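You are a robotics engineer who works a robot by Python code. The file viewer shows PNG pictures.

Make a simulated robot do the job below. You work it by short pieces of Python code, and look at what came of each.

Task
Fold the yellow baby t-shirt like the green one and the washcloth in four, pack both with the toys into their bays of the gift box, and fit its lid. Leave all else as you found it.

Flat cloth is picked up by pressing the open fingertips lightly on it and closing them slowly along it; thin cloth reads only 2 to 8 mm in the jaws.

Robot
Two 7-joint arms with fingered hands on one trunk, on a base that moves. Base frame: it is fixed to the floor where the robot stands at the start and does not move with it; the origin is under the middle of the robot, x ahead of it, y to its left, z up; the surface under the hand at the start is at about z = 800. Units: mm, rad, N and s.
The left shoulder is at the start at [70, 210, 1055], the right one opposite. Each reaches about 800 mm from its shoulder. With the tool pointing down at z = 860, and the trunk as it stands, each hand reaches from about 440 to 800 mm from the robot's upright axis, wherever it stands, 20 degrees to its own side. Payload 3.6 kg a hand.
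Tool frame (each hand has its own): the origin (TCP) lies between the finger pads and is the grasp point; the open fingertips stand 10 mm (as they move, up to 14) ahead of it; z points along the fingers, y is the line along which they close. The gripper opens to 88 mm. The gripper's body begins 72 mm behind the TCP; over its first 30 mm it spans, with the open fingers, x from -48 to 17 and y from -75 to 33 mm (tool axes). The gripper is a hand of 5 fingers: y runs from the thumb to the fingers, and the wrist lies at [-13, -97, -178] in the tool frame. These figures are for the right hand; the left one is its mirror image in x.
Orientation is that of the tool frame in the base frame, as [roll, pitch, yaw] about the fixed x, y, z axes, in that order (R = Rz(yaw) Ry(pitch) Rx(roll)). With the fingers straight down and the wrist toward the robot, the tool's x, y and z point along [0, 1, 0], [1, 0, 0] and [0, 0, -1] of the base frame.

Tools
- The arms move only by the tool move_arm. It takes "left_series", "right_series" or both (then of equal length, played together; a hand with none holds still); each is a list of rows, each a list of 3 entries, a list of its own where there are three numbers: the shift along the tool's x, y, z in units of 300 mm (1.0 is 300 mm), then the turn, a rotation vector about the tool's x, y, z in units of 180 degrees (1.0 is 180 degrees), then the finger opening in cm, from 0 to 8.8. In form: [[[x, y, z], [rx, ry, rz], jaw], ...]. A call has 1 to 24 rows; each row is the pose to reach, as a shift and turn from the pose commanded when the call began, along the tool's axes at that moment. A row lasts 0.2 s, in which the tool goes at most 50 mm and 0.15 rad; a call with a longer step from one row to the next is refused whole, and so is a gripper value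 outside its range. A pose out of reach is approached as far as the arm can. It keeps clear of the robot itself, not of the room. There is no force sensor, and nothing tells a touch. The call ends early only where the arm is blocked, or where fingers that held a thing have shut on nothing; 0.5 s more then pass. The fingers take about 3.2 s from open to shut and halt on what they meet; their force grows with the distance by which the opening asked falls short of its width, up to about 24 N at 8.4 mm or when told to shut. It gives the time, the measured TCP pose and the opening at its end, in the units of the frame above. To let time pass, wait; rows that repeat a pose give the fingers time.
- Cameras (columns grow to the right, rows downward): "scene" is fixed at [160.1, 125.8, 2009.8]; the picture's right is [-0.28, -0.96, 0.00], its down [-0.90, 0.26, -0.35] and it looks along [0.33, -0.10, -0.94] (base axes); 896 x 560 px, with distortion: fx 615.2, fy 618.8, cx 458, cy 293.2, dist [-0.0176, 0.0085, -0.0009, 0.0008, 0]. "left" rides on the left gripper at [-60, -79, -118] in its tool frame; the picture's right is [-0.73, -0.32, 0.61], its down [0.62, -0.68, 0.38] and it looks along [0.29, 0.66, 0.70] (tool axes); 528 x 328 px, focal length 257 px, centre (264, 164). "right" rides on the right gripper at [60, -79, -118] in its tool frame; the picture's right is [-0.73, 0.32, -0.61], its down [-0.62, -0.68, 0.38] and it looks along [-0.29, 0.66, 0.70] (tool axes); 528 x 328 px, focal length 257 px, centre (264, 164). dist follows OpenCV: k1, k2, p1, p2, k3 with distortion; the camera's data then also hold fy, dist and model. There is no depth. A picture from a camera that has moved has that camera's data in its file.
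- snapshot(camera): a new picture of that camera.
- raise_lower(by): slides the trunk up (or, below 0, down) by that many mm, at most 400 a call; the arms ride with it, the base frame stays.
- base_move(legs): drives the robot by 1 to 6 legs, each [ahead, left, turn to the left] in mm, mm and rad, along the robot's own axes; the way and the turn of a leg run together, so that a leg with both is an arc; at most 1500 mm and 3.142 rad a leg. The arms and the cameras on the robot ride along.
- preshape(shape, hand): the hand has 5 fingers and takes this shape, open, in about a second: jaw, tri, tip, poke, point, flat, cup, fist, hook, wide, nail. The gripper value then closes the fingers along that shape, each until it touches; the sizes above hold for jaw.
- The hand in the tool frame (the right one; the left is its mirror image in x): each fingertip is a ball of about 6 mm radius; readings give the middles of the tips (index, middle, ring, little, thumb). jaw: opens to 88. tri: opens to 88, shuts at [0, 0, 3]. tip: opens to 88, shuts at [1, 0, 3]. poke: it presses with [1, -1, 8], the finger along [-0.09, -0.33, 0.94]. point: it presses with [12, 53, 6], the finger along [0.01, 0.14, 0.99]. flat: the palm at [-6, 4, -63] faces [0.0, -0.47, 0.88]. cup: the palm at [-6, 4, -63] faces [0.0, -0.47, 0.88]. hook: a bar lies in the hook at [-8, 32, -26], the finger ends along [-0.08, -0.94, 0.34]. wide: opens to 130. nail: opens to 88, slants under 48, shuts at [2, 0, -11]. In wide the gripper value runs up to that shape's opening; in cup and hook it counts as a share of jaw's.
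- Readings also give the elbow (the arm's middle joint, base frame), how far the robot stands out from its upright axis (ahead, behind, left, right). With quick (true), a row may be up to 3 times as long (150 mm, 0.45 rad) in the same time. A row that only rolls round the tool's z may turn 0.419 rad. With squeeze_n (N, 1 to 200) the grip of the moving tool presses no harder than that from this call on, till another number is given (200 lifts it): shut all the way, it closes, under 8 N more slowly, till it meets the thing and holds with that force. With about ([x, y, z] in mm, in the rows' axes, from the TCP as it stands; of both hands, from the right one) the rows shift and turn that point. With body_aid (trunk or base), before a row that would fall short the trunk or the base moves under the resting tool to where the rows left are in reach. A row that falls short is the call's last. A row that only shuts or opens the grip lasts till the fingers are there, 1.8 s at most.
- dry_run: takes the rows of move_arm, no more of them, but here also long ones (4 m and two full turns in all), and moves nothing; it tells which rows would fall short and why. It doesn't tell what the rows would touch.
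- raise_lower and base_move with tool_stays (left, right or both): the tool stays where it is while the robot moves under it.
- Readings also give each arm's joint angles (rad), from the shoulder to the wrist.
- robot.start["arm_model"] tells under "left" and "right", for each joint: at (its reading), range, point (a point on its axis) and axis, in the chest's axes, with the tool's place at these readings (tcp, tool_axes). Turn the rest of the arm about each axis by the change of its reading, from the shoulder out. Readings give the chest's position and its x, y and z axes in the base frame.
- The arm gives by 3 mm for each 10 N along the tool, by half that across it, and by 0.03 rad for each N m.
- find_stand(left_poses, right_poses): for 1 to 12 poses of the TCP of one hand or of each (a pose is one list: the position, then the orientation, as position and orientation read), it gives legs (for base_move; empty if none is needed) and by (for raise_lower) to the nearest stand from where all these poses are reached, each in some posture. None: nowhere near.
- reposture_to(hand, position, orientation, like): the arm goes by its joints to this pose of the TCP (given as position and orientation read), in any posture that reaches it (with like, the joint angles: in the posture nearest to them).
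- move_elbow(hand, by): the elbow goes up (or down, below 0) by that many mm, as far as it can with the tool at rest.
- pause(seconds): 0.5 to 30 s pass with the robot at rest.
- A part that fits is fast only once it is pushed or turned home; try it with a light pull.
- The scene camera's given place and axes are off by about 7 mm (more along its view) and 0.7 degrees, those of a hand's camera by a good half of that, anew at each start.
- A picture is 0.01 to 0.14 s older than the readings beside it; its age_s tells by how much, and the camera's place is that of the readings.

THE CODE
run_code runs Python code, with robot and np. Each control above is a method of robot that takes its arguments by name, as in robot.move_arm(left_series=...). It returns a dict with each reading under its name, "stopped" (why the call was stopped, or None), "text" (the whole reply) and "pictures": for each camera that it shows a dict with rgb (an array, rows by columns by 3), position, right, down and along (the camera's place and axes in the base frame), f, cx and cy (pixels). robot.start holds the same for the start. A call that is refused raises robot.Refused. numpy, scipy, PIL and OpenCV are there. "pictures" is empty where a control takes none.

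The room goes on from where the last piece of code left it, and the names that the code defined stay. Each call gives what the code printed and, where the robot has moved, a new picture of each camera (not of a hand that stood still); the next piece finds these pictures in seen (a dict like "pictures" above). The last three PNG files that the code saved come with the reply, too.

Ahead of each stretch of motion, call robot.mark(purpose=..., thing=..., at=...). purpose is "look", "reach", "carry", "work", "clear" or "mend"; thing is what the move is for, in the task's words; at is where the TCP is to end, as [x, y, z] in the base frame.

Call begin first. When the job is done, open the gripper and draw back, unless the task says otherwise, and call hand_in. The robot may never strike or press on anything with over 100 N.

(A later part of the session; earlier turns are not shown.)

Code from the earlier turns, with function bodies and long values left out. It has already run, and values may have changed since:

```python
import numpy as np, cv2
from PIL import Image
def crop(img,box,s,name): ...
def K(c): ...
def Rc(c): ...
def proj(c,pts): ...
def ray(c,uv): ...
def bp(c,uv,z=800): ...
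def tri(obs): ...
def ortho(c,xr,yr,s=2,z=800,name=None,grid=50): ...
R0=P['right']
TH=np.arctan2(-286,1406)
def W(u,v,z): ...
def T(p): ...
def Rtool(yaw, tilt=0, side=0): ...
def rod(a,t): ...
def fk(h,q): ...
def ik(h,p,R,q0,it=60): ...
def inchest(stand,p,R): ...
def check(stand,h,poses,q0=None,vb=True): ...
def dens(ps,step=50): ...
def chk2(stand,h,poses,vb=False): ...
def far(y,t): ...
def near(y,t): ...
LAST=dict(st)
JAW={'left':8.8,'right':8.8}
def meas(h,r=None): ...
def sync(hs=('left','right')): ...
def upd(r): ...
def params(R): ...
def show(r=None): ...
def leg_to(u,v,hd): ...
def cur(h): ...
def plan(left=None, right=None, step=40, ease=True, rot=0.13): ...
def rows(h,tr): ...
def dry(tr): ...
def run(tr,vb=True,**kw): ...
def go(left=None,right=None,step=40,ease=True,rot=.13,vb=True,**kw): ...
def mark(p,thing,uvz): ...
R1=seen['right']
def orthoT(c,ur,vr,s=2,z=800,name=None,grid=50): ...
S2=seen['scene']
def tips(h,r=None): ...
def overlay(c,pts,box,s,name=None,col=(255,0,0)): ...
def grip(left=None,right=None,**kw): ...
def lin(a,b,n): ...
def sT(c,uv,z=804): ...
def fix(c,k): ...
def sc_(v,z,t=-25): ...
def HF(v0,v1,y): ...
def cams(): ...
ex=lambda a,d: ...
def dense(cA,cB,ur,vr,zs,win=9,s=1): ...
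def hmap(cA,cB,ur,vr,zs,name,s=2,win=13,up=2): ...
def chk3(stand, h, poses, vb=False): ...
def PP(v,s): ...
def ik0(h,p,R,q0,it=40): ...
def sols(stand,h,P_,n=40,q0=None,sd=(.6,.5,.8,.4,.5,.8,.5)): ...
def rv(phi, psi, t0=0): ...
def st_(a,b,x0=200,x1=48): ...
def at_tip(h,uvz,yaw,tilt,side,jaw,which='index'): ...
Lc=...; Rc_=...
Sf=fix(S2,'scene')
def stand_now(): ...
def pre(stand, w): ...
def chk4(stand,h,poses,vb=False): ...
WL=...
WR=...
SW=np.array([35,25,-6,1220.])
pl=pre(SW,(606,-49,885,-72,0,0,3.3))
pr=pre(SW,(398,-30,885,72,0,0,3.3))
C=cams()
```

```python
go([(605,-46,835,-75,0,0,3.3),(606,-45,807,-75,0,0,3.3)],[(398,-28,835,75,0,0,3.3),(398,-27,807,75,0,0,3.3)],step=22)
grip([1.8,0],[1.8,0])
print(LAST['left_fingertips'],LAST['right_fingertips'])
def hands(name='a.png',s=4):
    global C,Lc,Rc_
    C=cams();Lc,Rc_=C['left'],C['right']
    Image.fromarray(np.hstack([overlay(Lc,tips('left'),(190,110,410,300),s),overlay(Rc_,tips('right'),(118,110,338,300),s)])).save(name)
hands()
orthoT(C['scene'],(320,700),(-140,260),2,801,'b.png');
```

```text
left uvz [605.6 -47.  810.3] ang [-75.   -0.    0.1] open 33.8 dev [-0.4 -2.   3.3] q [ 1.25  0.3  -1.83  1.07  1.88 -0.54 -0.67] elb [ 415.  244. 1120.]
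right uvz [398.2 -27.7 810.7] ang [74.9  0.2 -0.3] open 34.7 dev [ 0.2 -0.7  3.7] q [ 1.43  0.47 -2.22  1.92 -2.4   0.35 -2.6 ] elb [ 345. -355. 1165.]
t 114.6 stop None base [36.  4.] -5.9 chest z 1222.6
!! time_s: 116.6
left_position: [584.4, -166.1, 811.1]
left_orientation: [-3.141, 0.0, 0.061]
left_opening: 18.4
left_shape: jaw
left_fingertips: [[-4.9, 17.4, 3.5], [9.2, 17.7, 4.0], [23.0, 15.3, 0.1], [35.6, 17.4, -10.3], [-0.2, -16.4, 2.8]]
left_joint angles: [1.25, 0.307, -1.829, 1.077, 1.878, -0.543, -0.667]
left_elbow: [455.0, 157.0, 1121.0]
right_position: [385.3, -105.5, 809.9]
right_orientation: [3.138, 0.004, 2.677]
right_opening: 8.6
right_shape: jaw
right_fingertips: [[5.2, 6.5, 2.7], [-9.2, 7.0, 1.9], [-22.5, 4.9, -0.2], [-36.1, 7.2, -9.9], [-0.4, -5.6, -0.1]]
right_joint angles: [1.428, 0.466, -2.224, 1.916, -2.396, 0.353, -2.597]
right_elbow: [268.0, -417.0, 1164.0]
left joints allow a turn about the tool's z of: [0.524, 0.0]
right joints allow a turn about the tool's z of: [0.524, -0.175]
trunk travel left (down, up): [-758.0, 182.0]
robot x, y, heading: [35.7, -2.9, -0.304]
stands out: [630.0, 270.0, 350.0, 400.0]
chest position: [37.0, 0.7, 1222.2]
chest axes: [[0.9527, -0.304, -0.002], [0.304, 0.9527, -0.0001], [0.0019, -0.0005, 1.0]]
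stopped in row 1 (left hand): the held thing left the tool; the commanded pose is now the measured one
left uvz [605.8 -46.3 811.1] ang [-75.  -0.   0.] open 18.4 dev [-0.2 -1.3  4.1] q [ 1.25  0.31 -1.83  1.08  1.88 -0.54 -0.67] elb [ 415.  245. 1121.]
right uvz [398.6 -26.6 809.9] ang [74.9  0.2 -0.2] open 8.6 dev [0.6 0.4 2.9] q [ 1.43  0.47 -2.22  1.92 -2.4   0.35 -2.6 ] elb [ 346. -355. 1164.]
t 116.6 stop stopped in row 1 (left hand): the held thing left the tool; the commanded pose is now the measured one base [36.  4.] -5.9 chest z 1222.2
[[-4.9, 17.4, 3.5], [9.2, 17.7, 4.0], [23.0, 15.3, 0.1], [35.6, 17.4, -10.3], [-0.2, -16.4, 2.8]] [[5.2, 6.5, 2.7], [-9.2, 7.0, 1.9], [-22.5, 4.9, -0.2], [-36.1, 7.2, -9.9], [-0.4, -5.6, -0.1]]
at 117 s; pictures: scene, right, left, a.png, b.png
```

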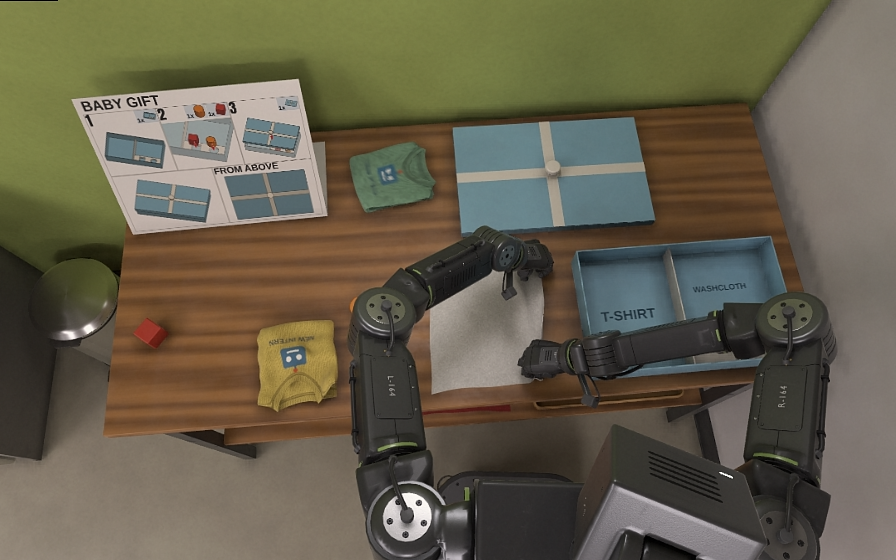

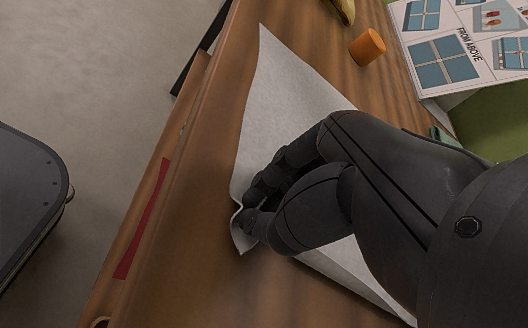

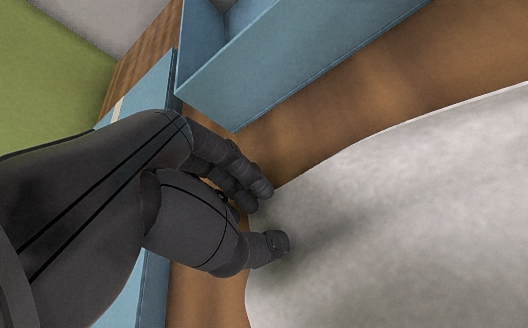

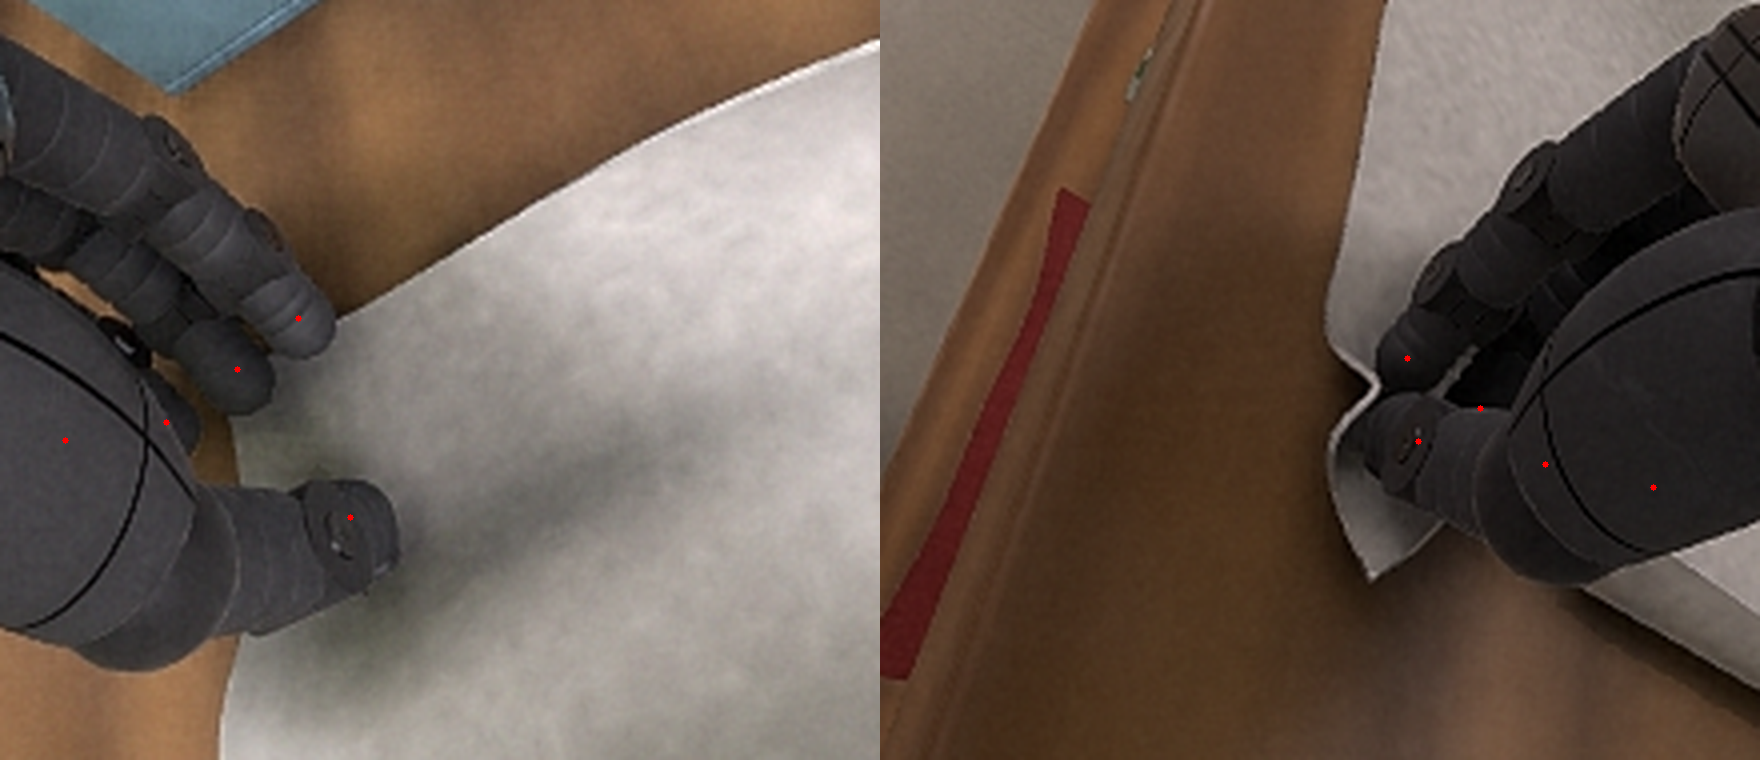

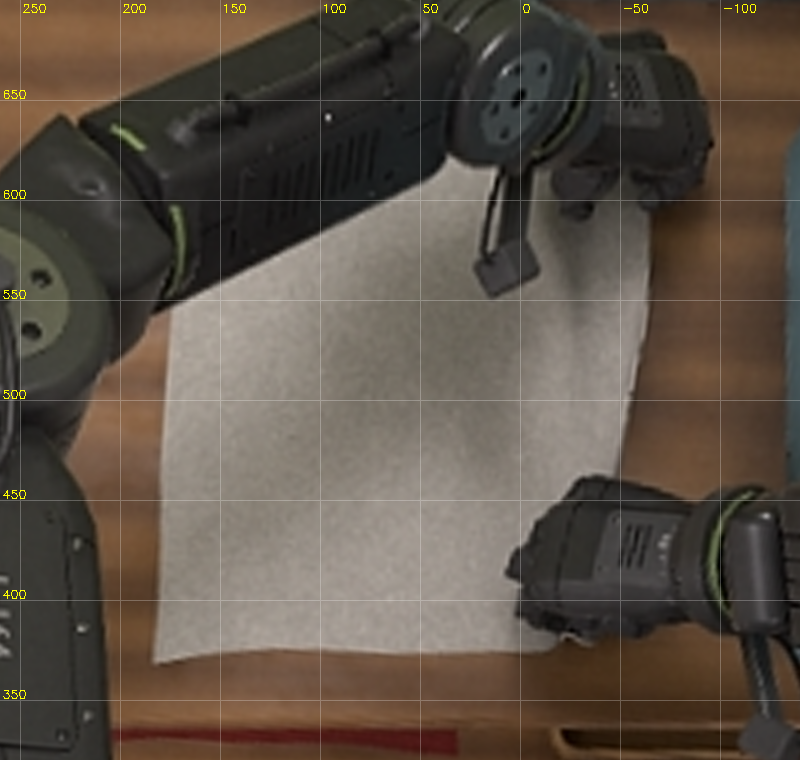

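```python
sync();JAW['left']=1.8
l0=cur('left');l0[2]-=3.0
t=np.array([l0,np.r_[l0[:6],0]])
run({'left':t})
print(LAST['left_fingertips'],LAST['right_fingertips'])
hands()
```

```text
!! time_s: 120.0
left_position: [585.6, -168.1, 809.4]
left_orientation: [-3.14, -0.002, 0.061]
left_opening: 0.0
left_shape: jaw
left_fingertips: [[-5.2, -1.2, 2.3], [8.7, -3.9, 2.0], [22.2, -0.8, -0.3], [35.8, 0.6, -9.8], [0.9, -1.7, -0.3]]
left_joint angles: [1.246, 0.298, -1.826, 1.061, 1.878, -0.548, -0.672]
left_elbow: [454.0, 154.0, 1119.0]
right_position: [385.1, -106.0, 810.7]
right_orientation: [3.14, 0.004, 2.677]
right_opening: 5.6
right_shape: jaw
right_fingertips: [[5.1, 7.2, 3.3], [-9.1, 4.6, 3.0], [-23.3, 2.3, 0.2], [-35.6, 3.8, -9.4], [-0.6, -8.2, 1.6]]
right_joint angles: [1.428, 0.468, -2.222, 1.923, -2.398, 0.358, -2.595]
right_elbow: [267.0, -417.0, 1165.0]
left joints allow a turn about the tool's z of: [0.524, 0.0]
trunk travel left (down, up): [-758.0, 182.0]
robot x, y, heading: [35.7, -2.9, -0.304]
stands out: [630.0, 270.0, 350.0, 400.0]
chest position: [37.7, 0.3, 1222.2]
chest axes: [[0.9527, -0.304, -0.0027], [0.304, 0.9527, 0.0], [0.0026, -0.0008, 1.0]]
stopped in row 2 (left hand): the held thing left the tool; the commanded pose is now the measured one
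left uvz [607.4 -48.  809.4] ang [-75.   -0.1   0.1] open 0.0 dev [ 1.6 -1.7  1.3] q [ 1.25  0.3  -1.83  1.06  1.88 -0.55 -0.67] elb [ 414.  241. 1119.]
right uvz [398.5 -27.1 810.7] ang [74.9  0.1 -0.2] open 5.6 dev [-0.1 -0.5  0.8] q [ 1.43  0.47 -2.22  1.92 -2.4   0.36 -2.6 ] elb [ 345. -355. 1165.]
t 120.0 stop stopped in row 2 (left hand): the held thing left the tool; the commanded pose is now the measured one base [36.  4.] -5.9 chest z 1222.2
[[-5.2, -1.2, 2.3], [8.7, -3.9, 2.0], [22.2, -0.8, -0.3], [35.8, 0.6, -9.8], [0.9, -1.7, -0.3]] [[5.1, 7.2, 3.3], [-9.1, 4.6, 3.0], [-23.3, 2.3, 0.2], [-35.6, 3.8, -9.4], [-0.6, -8.2, 1.6]]
at 122 s; pictures: scene, left, a.png
```

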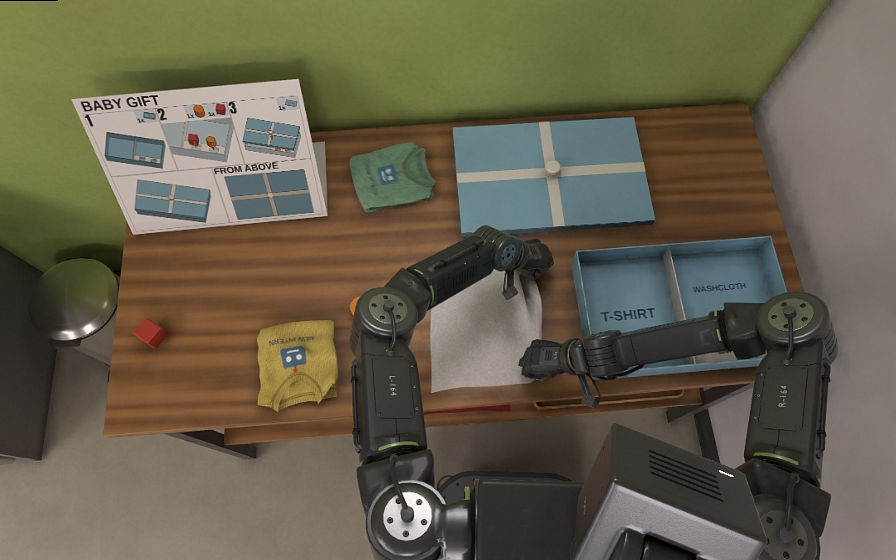

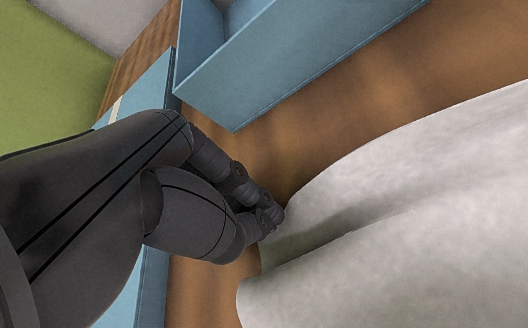

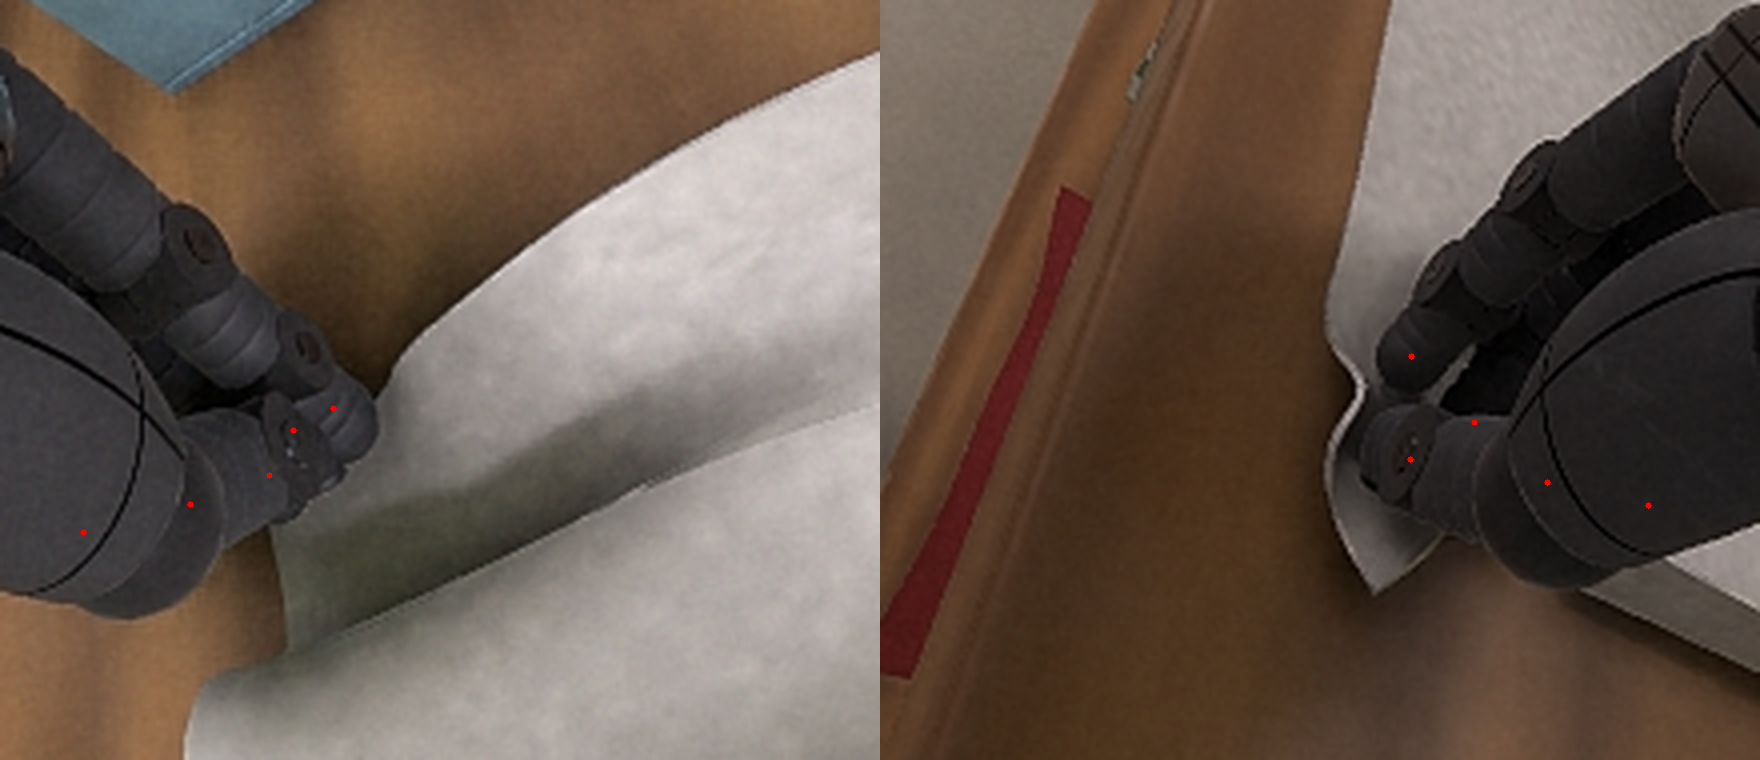

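```python
sync();JAW['left']=0;JAW['right']=0
mark('mend','washcloth',(606,-36,808))
l0=cur('left');la=np.array([606,-48,826,-75,2,0,4.6]);lb=np.array([606,-36,832,-75,3,0,4.6])
tl=np.r_[lin(l0,la,3),lin(la,lb,6)];tl[0,6]=0;tl[1:,6]=4.6
r0=cur('right');r0[2]-=2;tr_=np.array([r0]*9)
run({'left':tl,'right':tr_})
print(LAST['left_fingertips'],LAST['right_fingertips'])
hands()
orthoT(C['left'],(480,660),(-100,60),4,801,'b.png',grid=20);
```

```text
!! time_s: 124.9
left_position: [586.7, -155.7, 831.6]
left_orientation: [3.093, 0.003, 0.061]
left_opening: 45.0
left_shape: jaw
left_fingertips: [[-4.6, 29.5, 3.1], [9.5, 29.4, 2.9], [23.2, 29.1, 0.9], [36.2, 31.2, -9.8], [0.3, -30.4, 1.9]]
left_joint angles: [1.265, 0.393, -1.794, 1.182, 1.871, -0.534, -0.665]
left_elbow: [458.0, 182.0, 1128.0]
right_position: [386.4, -105.7, 810.7]
right_orientation: [3.14, 0.005, 2.677]
right_opening: 0.0
right_shape: jaw
right_fingertips: [[6.1, -0.4, 2.7], [-7.3, 0.1, 3.4], [-23.1, -0.6, 0.9], [-35.6, -0.3, -10.0], [-1.2, 2.6, 2.2]]
right_joint angles: [1.428, 0.464, -2.22, 1.92, -2.396, 0.358, -2.595]
right_elbow: [268.0, -417.0, 1165.0]
left joints allow a turn about the tool's z of: [0.698, 0.0]
right joints allow a turn about the tool's z of: [0.524, -0.175]
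trunk travel left (down, up): [-758.0, 182.0]
robot x, y, heading: [35.7, -2.9, -0.304]
stands out: [630.0, 270.0, 380.0, 400.0]
chest position: [38.0, 0.1, 1222.2]
chest axes: [[0.9526, -0.3041, -0.003], [0.3041, 0.9527, 0.0001], [0.0029, -0.001, 1.0]]
stopped in row 9 (right hand): the held thing left the tool; the commanded pose is now the measured one
left uvz [606.  -35.6 831.6] ang [-75.    2.8  -0.2] open 45.0 dev [-0.   0.4 -0.4] q [ 1.26  0.39 -1.79  1.18  1.87 -0.53 -0.66] elb [ 413.  270. 1128.]
right uvz [399.7 -26.6 810.7] ang [74.9  0.1 -0.3] open 0.0 dev [1.2 0.6 2. ] q [ 1.43  0.46 -2.22  1.92 -2.4   0.36 -2.6 ] elb [ 346. -355. 1165.]
t 124.9 stop stopped in row 9 (right hand): the held thing left the tool; the commanded pose is now the measured one base [36.  4.] -5.9 chest z 1222.2
[[-4.6, 29.5, 3.1], [9.5, 29.4, 2.9], [23.2, 29.1, 0.9], [36.2, 31.2, -9.8], [0.3, -30.4, 1.9]] [[6.1, -0.4, 2.7], [-7.3, 0.1, 3.4], [-23.1, -0.6, 0.9], [-35.6, -0.3, -10.0], [-1.2, 2.6, 2.2]]
at 126 s; pictures: scene, right, left, a.png, b.png
```

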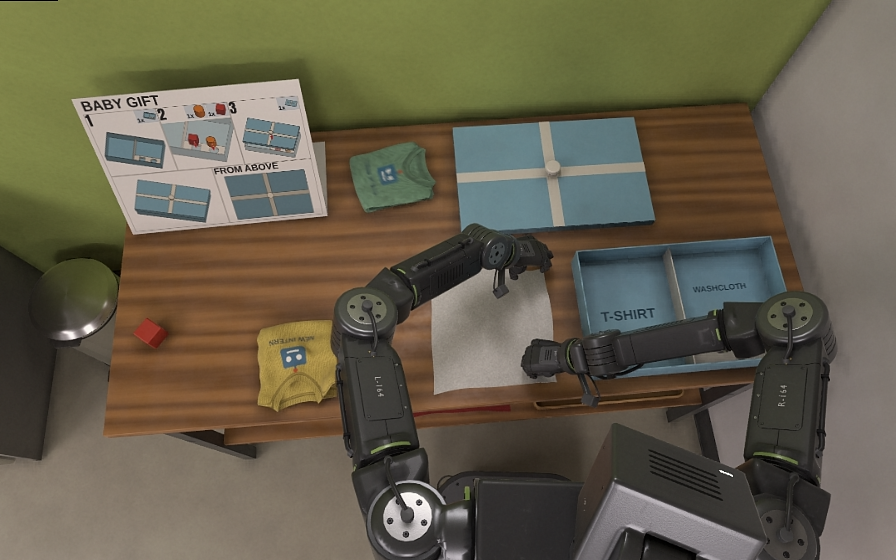

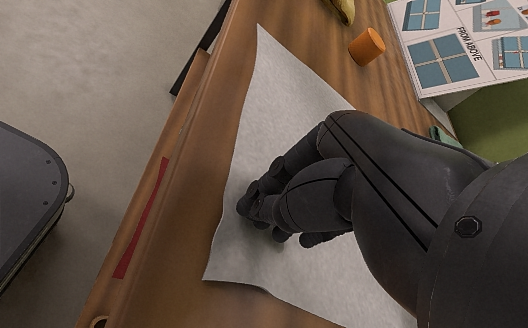

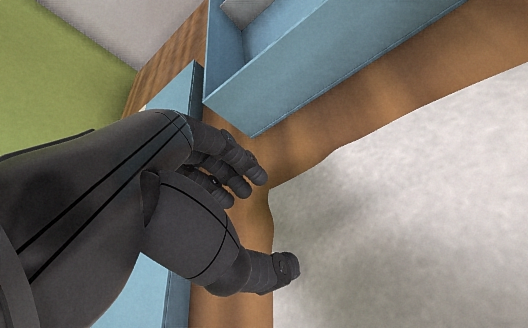

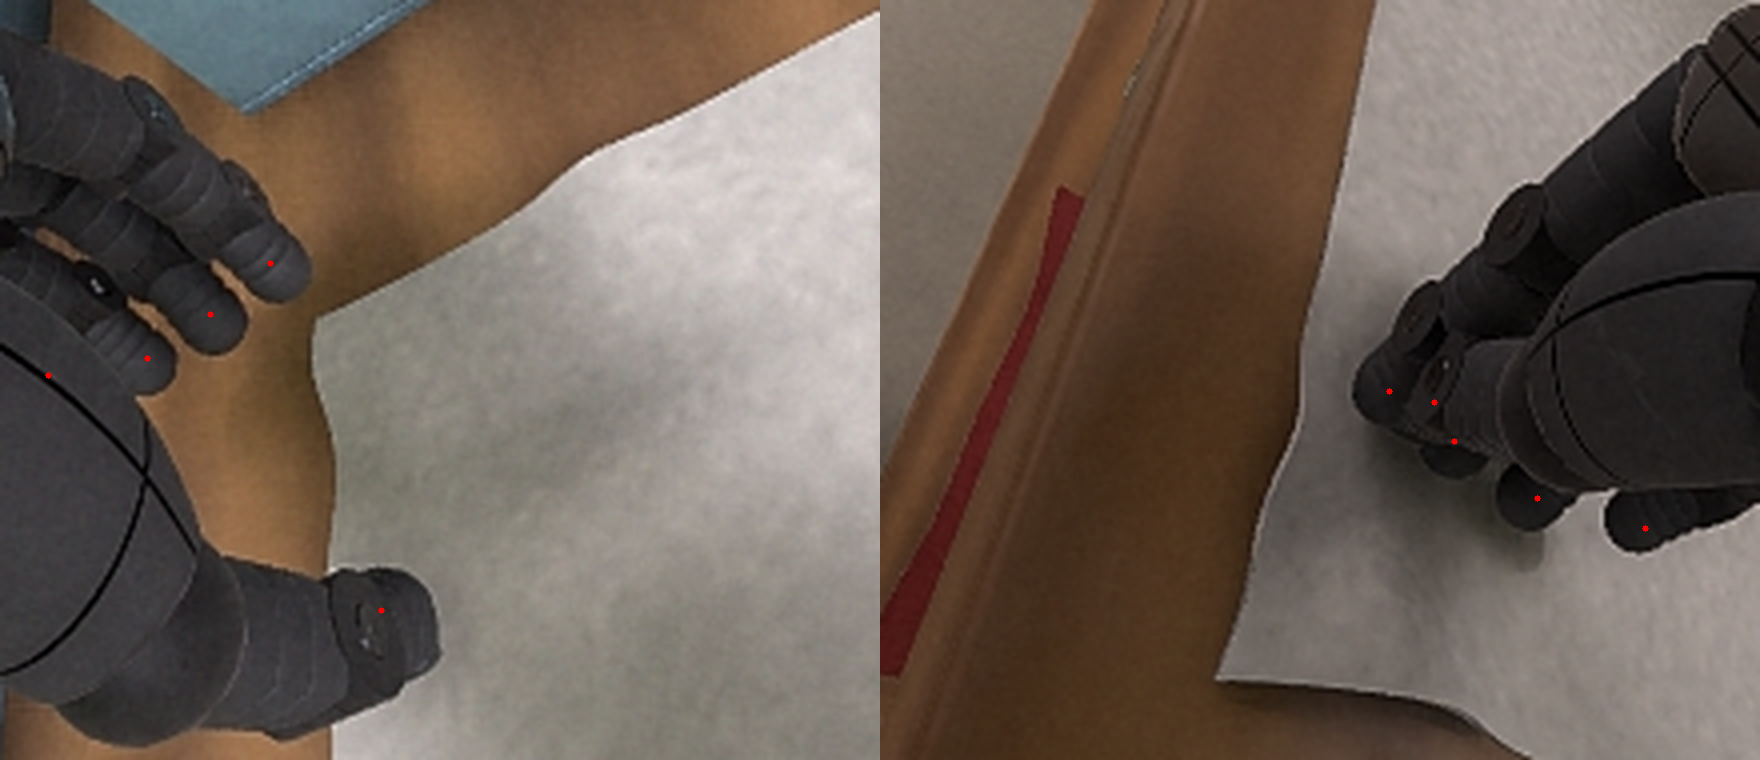

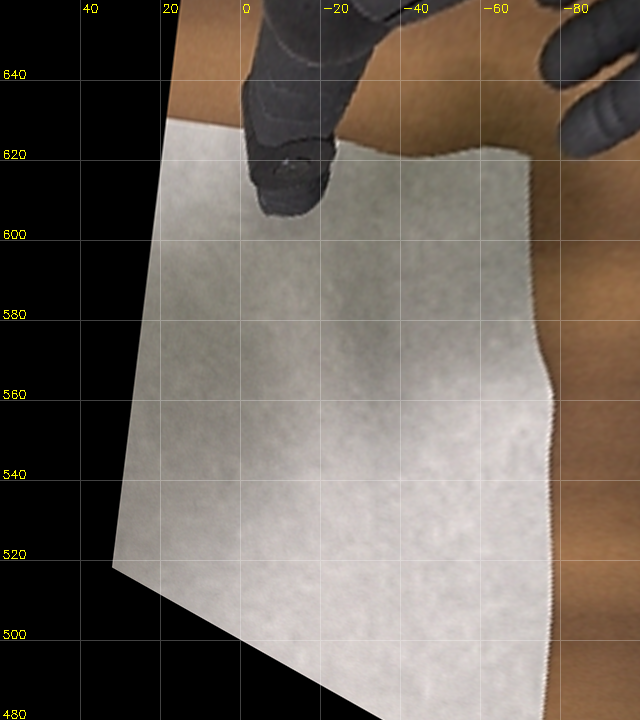

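```python
sync();JAW['left']=4.6;JAW['right']=0
nr=T(bp(Rc_,(118+(1216-880)/4,110+680/4),801));nl=T(bp(Rc_,(257,23),801));print(nr,nl)
mark('mend','washcloth',(398,-32,807))
gl=at_tip('left',(598,-66,804),-77,2,0,5.6);gr=at_tip('right',(nr[0]+16,nr[1]+6,804),77,2,0,5.6,'thumb')
gl=np.array(gl);gr=np.array(gr);gl[2]=gr[2]=806.5;print(gl,gr)
l0=cur('left');r0=cur('right')
up=lambda w,dz:np.array(w)+[0,0,dz,0,0,0,0]
tl=np.r_[lin(l0,up(gl,20),11),lin(up(gl,20),gl,3)];tl[:,6]=5.6
tr_=np.r_[lin(r0,up(r0,12),2),lin(up(r0,12),up(gr,20),9),lin(up(gr,20),gr,3)];tr_[1:,6]=5.6;tr_[0,6]=0.5
run({'left':tl,'right':tr_})
print(LAST['left_fingertips'],LAST['right_fingertips'])
hands()
```

```text
[380.13926173 -67.07351802 801.        ] [375.81252537 172.75675828 801.        ]
[595.2046216  -31.66482849 806.5        -77.           2.
   0.           5.6       ] [403.75938638 -28.06713193 806.5         77.           2.
   0.           5.6       ]
left uvz [595.1 -32.  810.7] ang [-77.    2.   -0.1] open 53.9 dev [-0.1 -0.4  4.2] q [ 1.21  0.38 -1.77  1.15  1.87 -0.55 -0.74] elb [ 408.  268. 1113.]
right uvz [403.4 -27.1 811. ] ang [77.   1.6 -0.3] open 55.0 dev [-0.4  0.9  4.5] q [ 1.46  0.45 -2.26  1.89 -2.36  0.27 -2.64] elb [ 349. -351. 1172.]
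t 130.1 stop None base [36.  4.] -5.9 chest z 1222.5
[[-4.8, 34.8, 2.5], [8.8, 34.4, 3.6], [23.1, 34.2, 1.0], [35.5, 34.7, -10.7], [-0.8, -34.6, 2.0]] [[5.1, 33.7, 2.9], [-9.0, 33.7, 3.0], [-23.0, 34.8, -0.8], [-34.9, 32.6, -10.8], [-0.4, -35.1, 1.2]]
at 130 s; pictures: scene, right, left, a.png
```

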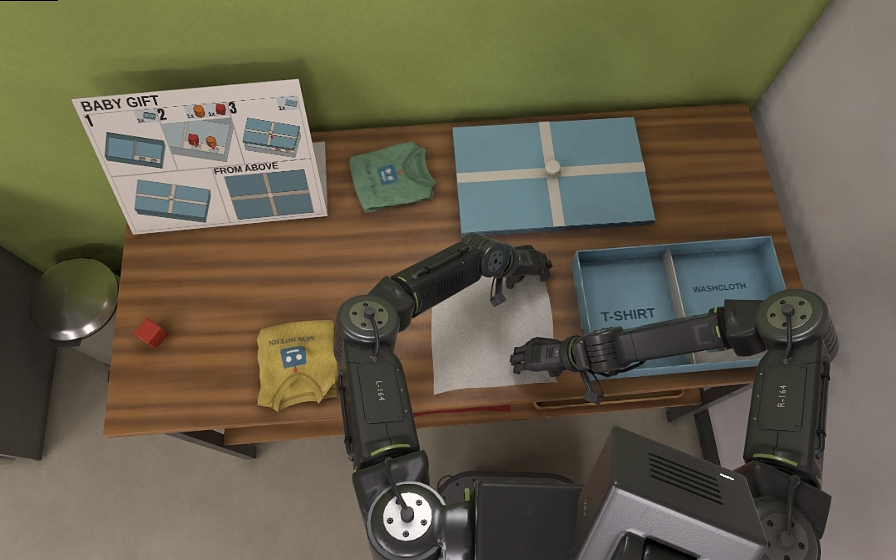

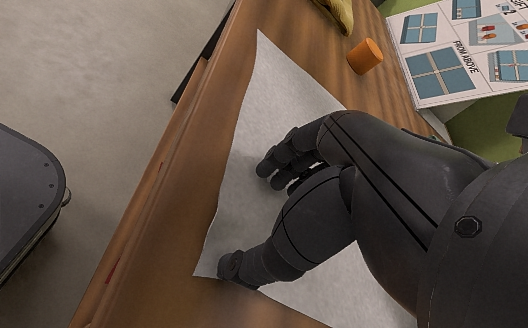

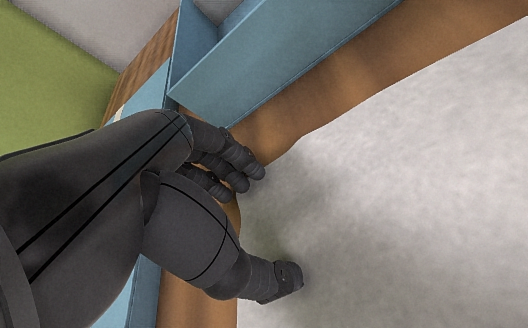

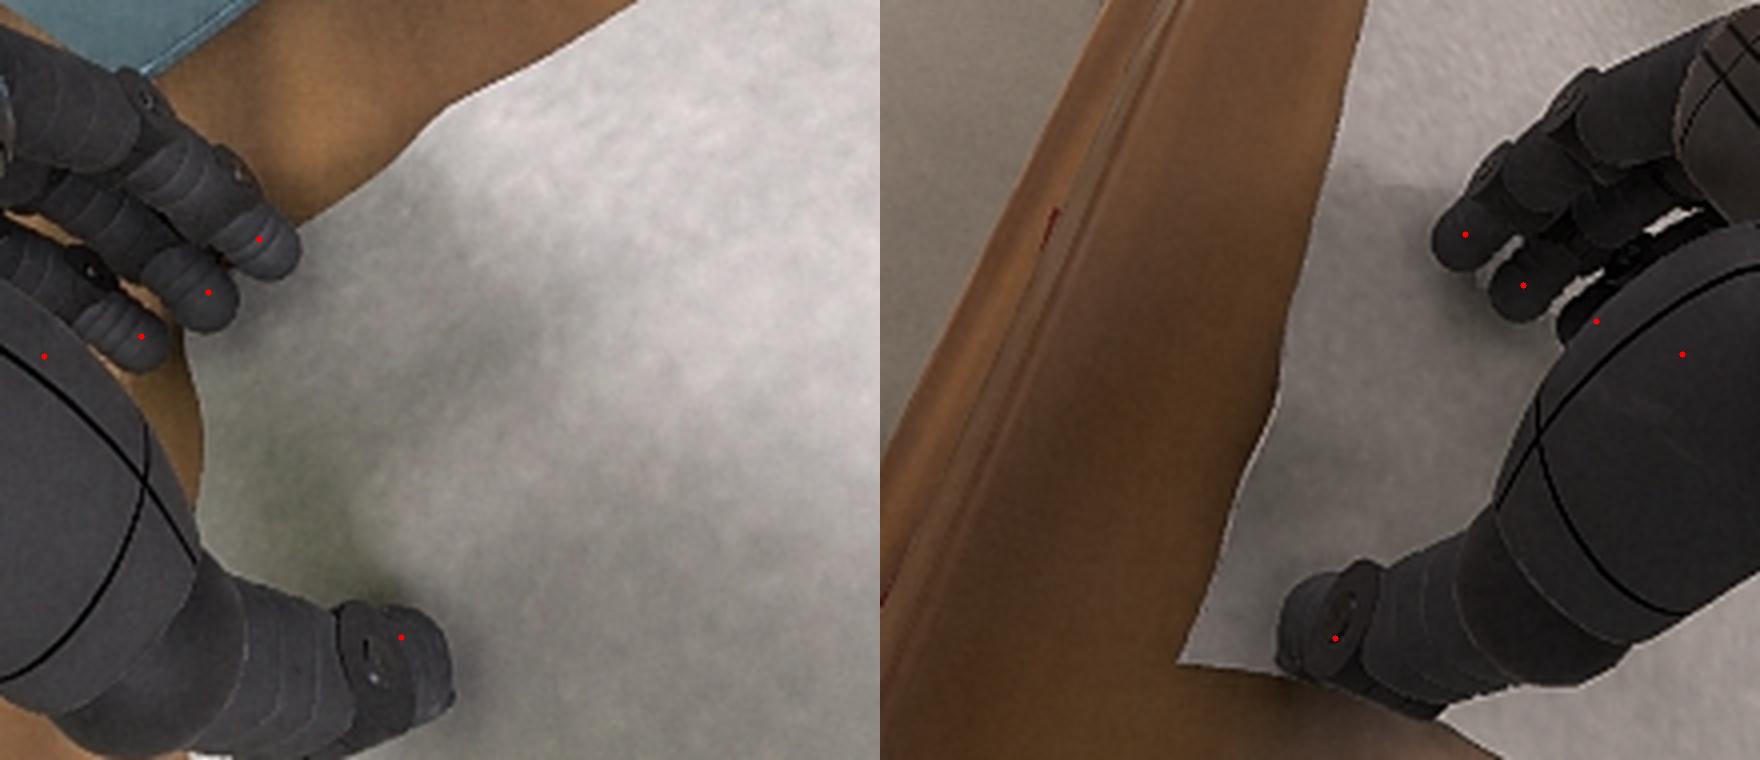

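```python
grip([0,0],[0,0],squeeze_n=12)
print(LAST['left_fingertips'],LAST['right_fingertips'])
hands()
orthoT(C['scene'],(320,700),(-140,260),2,801,'b.png');
```

```text
left uvz [595.  -31.6 810.1] ang [-77.    1.9  -0.1] open 0.0 dev [-0.2  0.   3.6] q [ 1.21  0.38 -1.78  1.15  1.86 -0.55 -0.73] elb [ 408.  268. 1114.]
right uvz [403.9 -27.7 810.2] ang [77.   1.9 -0.3] open 0.0 dev [0.2 0.3 3.7] q [ 1.45  0.46 -2.26  1.89 -2.37  0.27 -2.64] elb [ 347. -353. 1170.]
t 133.6 stop None base [36.  4.] -5.9 chest z 1222.3
[[-7.7, -1.5, 1.5], [8.5, -2.8, 2.5], [22.9, -1.8, 0.3], [36.4, 0.1, -9.4], [-0.7, -12.7, 2.1]] [[7.2, -1.3, 1.8], [-9.5, -3.3, 1.9], [-22.4, -1.8, 0.0], [-35.9, 0.2, -10.6], [0.4, -14.4, 0.9]]
at 134 s; pictures: scene, right, left, a.png, b.png
```

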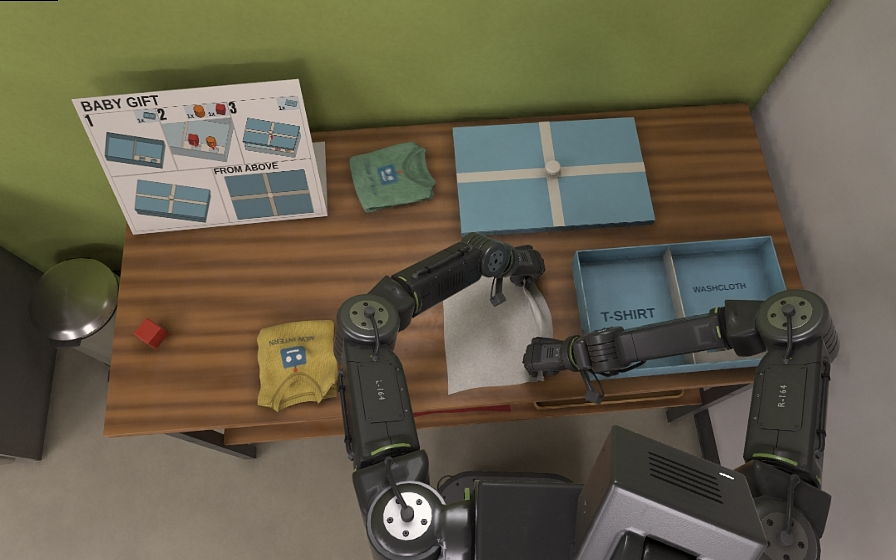

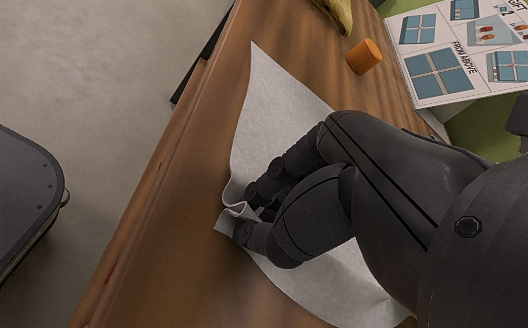

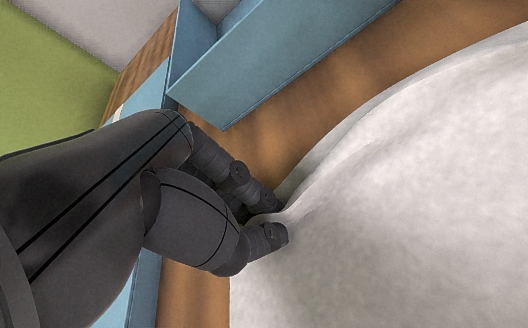

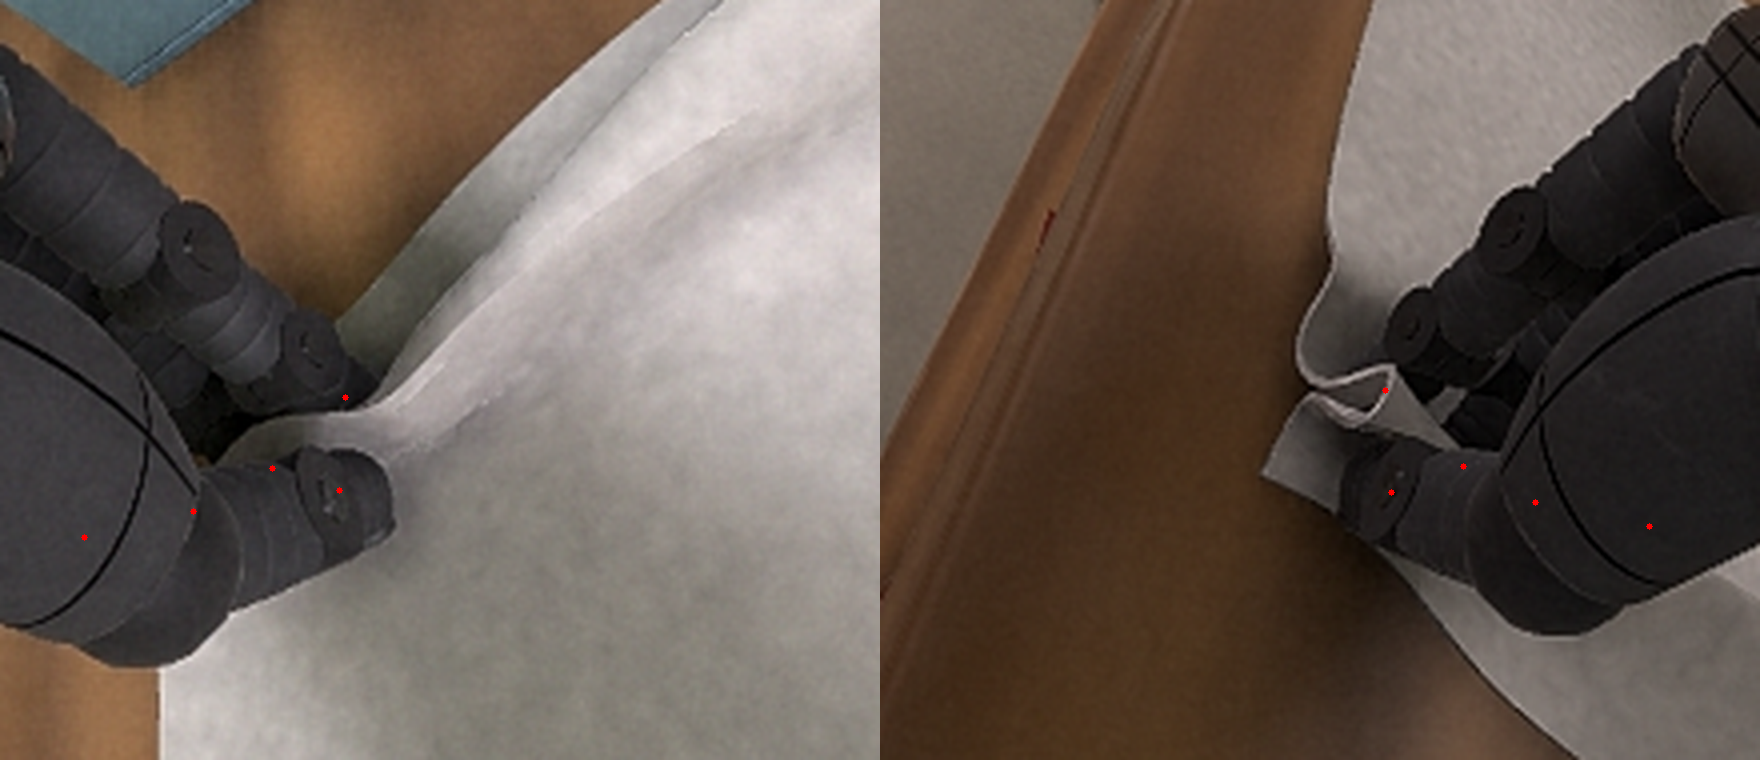

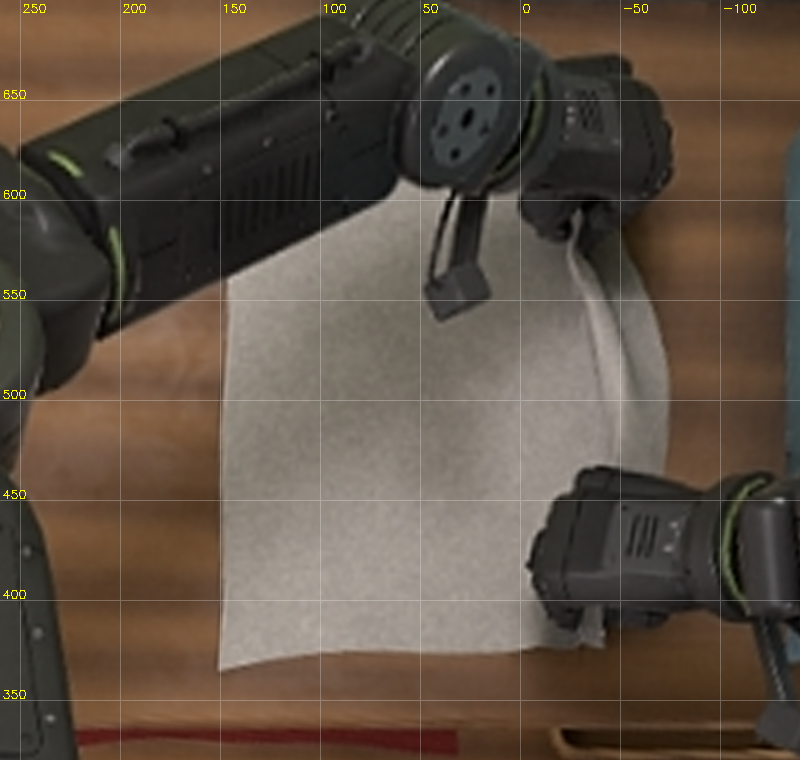

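```python
mark('work','washcloth',(402,76,824))
pts=[(-22,842,0),(22,864,4),(60,848,8),(76,825,10)]
go([(596,v-2,z,-77,-t,0,0) for v,z,t in pts],[(402,v+1,z,77,t,0,0) for v,z,t in pts],step=15)
print(LAST['left_fingertips'],LAST['right_fingertips'])
hands()
orthoT(C['scene'],(320,700),(-140,260),2,801,'b.png');
```

```text
left uvz [595.3  74.1 825.4] ang [-76.9  -9.9   0. ] open 0.0 dev [-0.7  0.1  0.4] q [ 1.36  0.57 -1.9   1.3   1.82 -0.69 -0.65] elb [ 405.  322. 1154.]
right uvz [402.1  76.9 825.5] ang [77.2 10.1 -0.2] open 0.0 dev [ 0.1 -0.1  0.5] q [ 1.27  0.31 -2.04  1.81 -2.51  0.35 -2.54] elb [ 354. -307. 1121.]
t 137.3 stop None base [36.  4.] -5.9 chest z 1221.7
[[-7.7, -1.5, 1.5], [8.5, -2.8, 2.5], [22.9, -1.8, 0.3], [36.4, 0.1, -9.4], [-1.0, -12.0, 2.1]] [[7.2, -1.3, 1.8], [-10.4, -1.3, 3.4], [-22.4, -1.8, 0.0], [-35.9, 0.2, -10.6], [-0.3, -15.0, 1.7]]
at 137 s; pictures: scene, right, left, a.png, b.png
```

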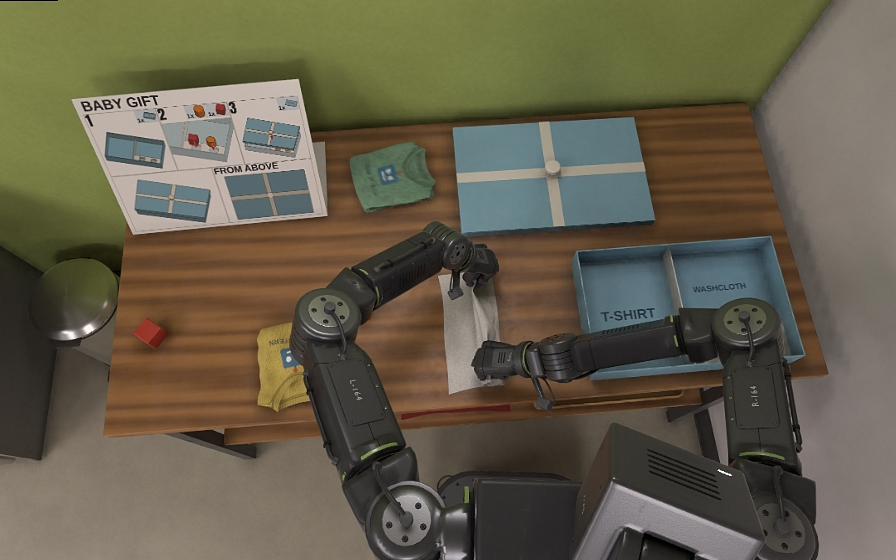

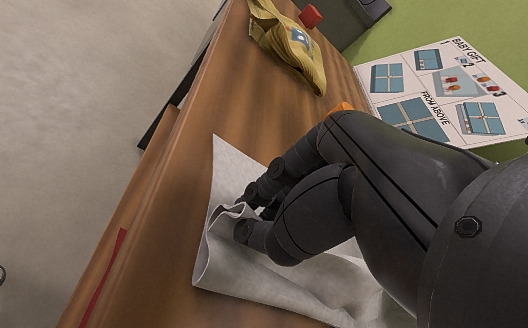

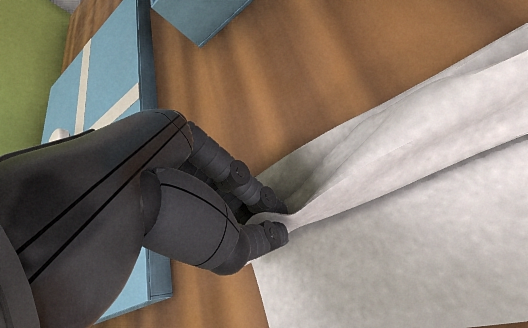

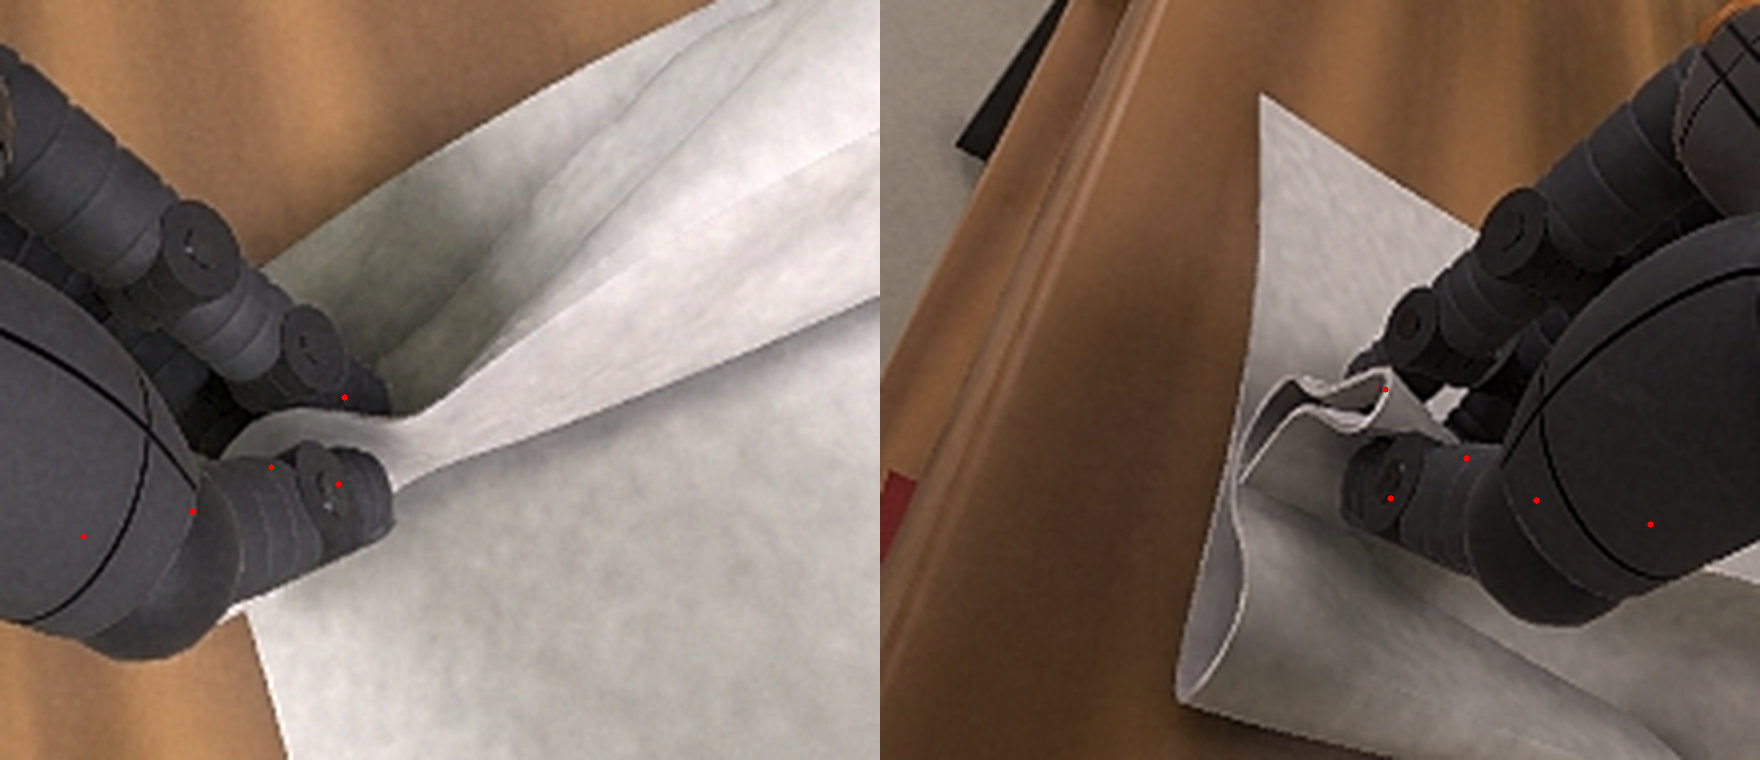

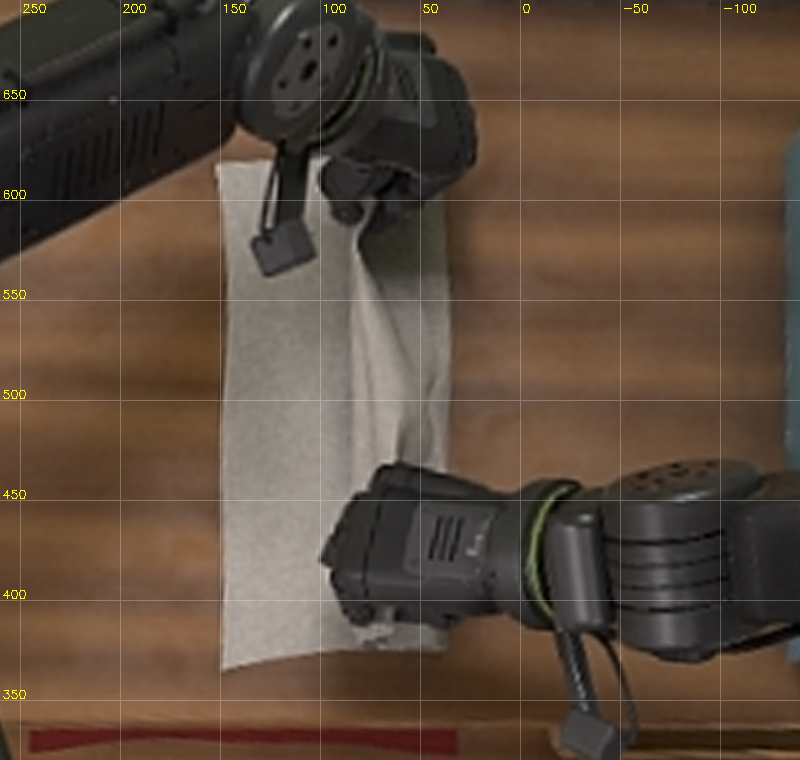

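```python
pts=[(62,842,10),(50,843,11),(58,826,14)]
go([(596,v-2,z,-77,-t,0,0) for v,z,t in pts],[(402,v+1,z,77,t,0,0) for v,z,t in pts],step=10)
C=cams();orthoT(C['scene'],(320,700),(-140,260),2,801,'b.png');
```

```text
left uvz [595.8  55.6 826.7] ang [-76.9 -13.8   0. ] open 0.0 dev [-0.2 -0.4  0.7] q [ 1.38  0.49 -1.92  1.26  1.77 -0.74 -0.56] elb [ 414.  298. 1157.]
right uvz [402.3  58.5 826.3] ang [77.2 14.1 -0.1] open 0.0 dev [ 0.3 -0.5  0.3] q [ 1.23  0.4  -2.01  1.84 -2.56  0.28 -2.57] elb [ 339. -334. 1113.]
t 139.1 stop None base [36.  4.] -5.9 chest z 1221.8
at 139 s; pictures: scene, right, left, b.png
```

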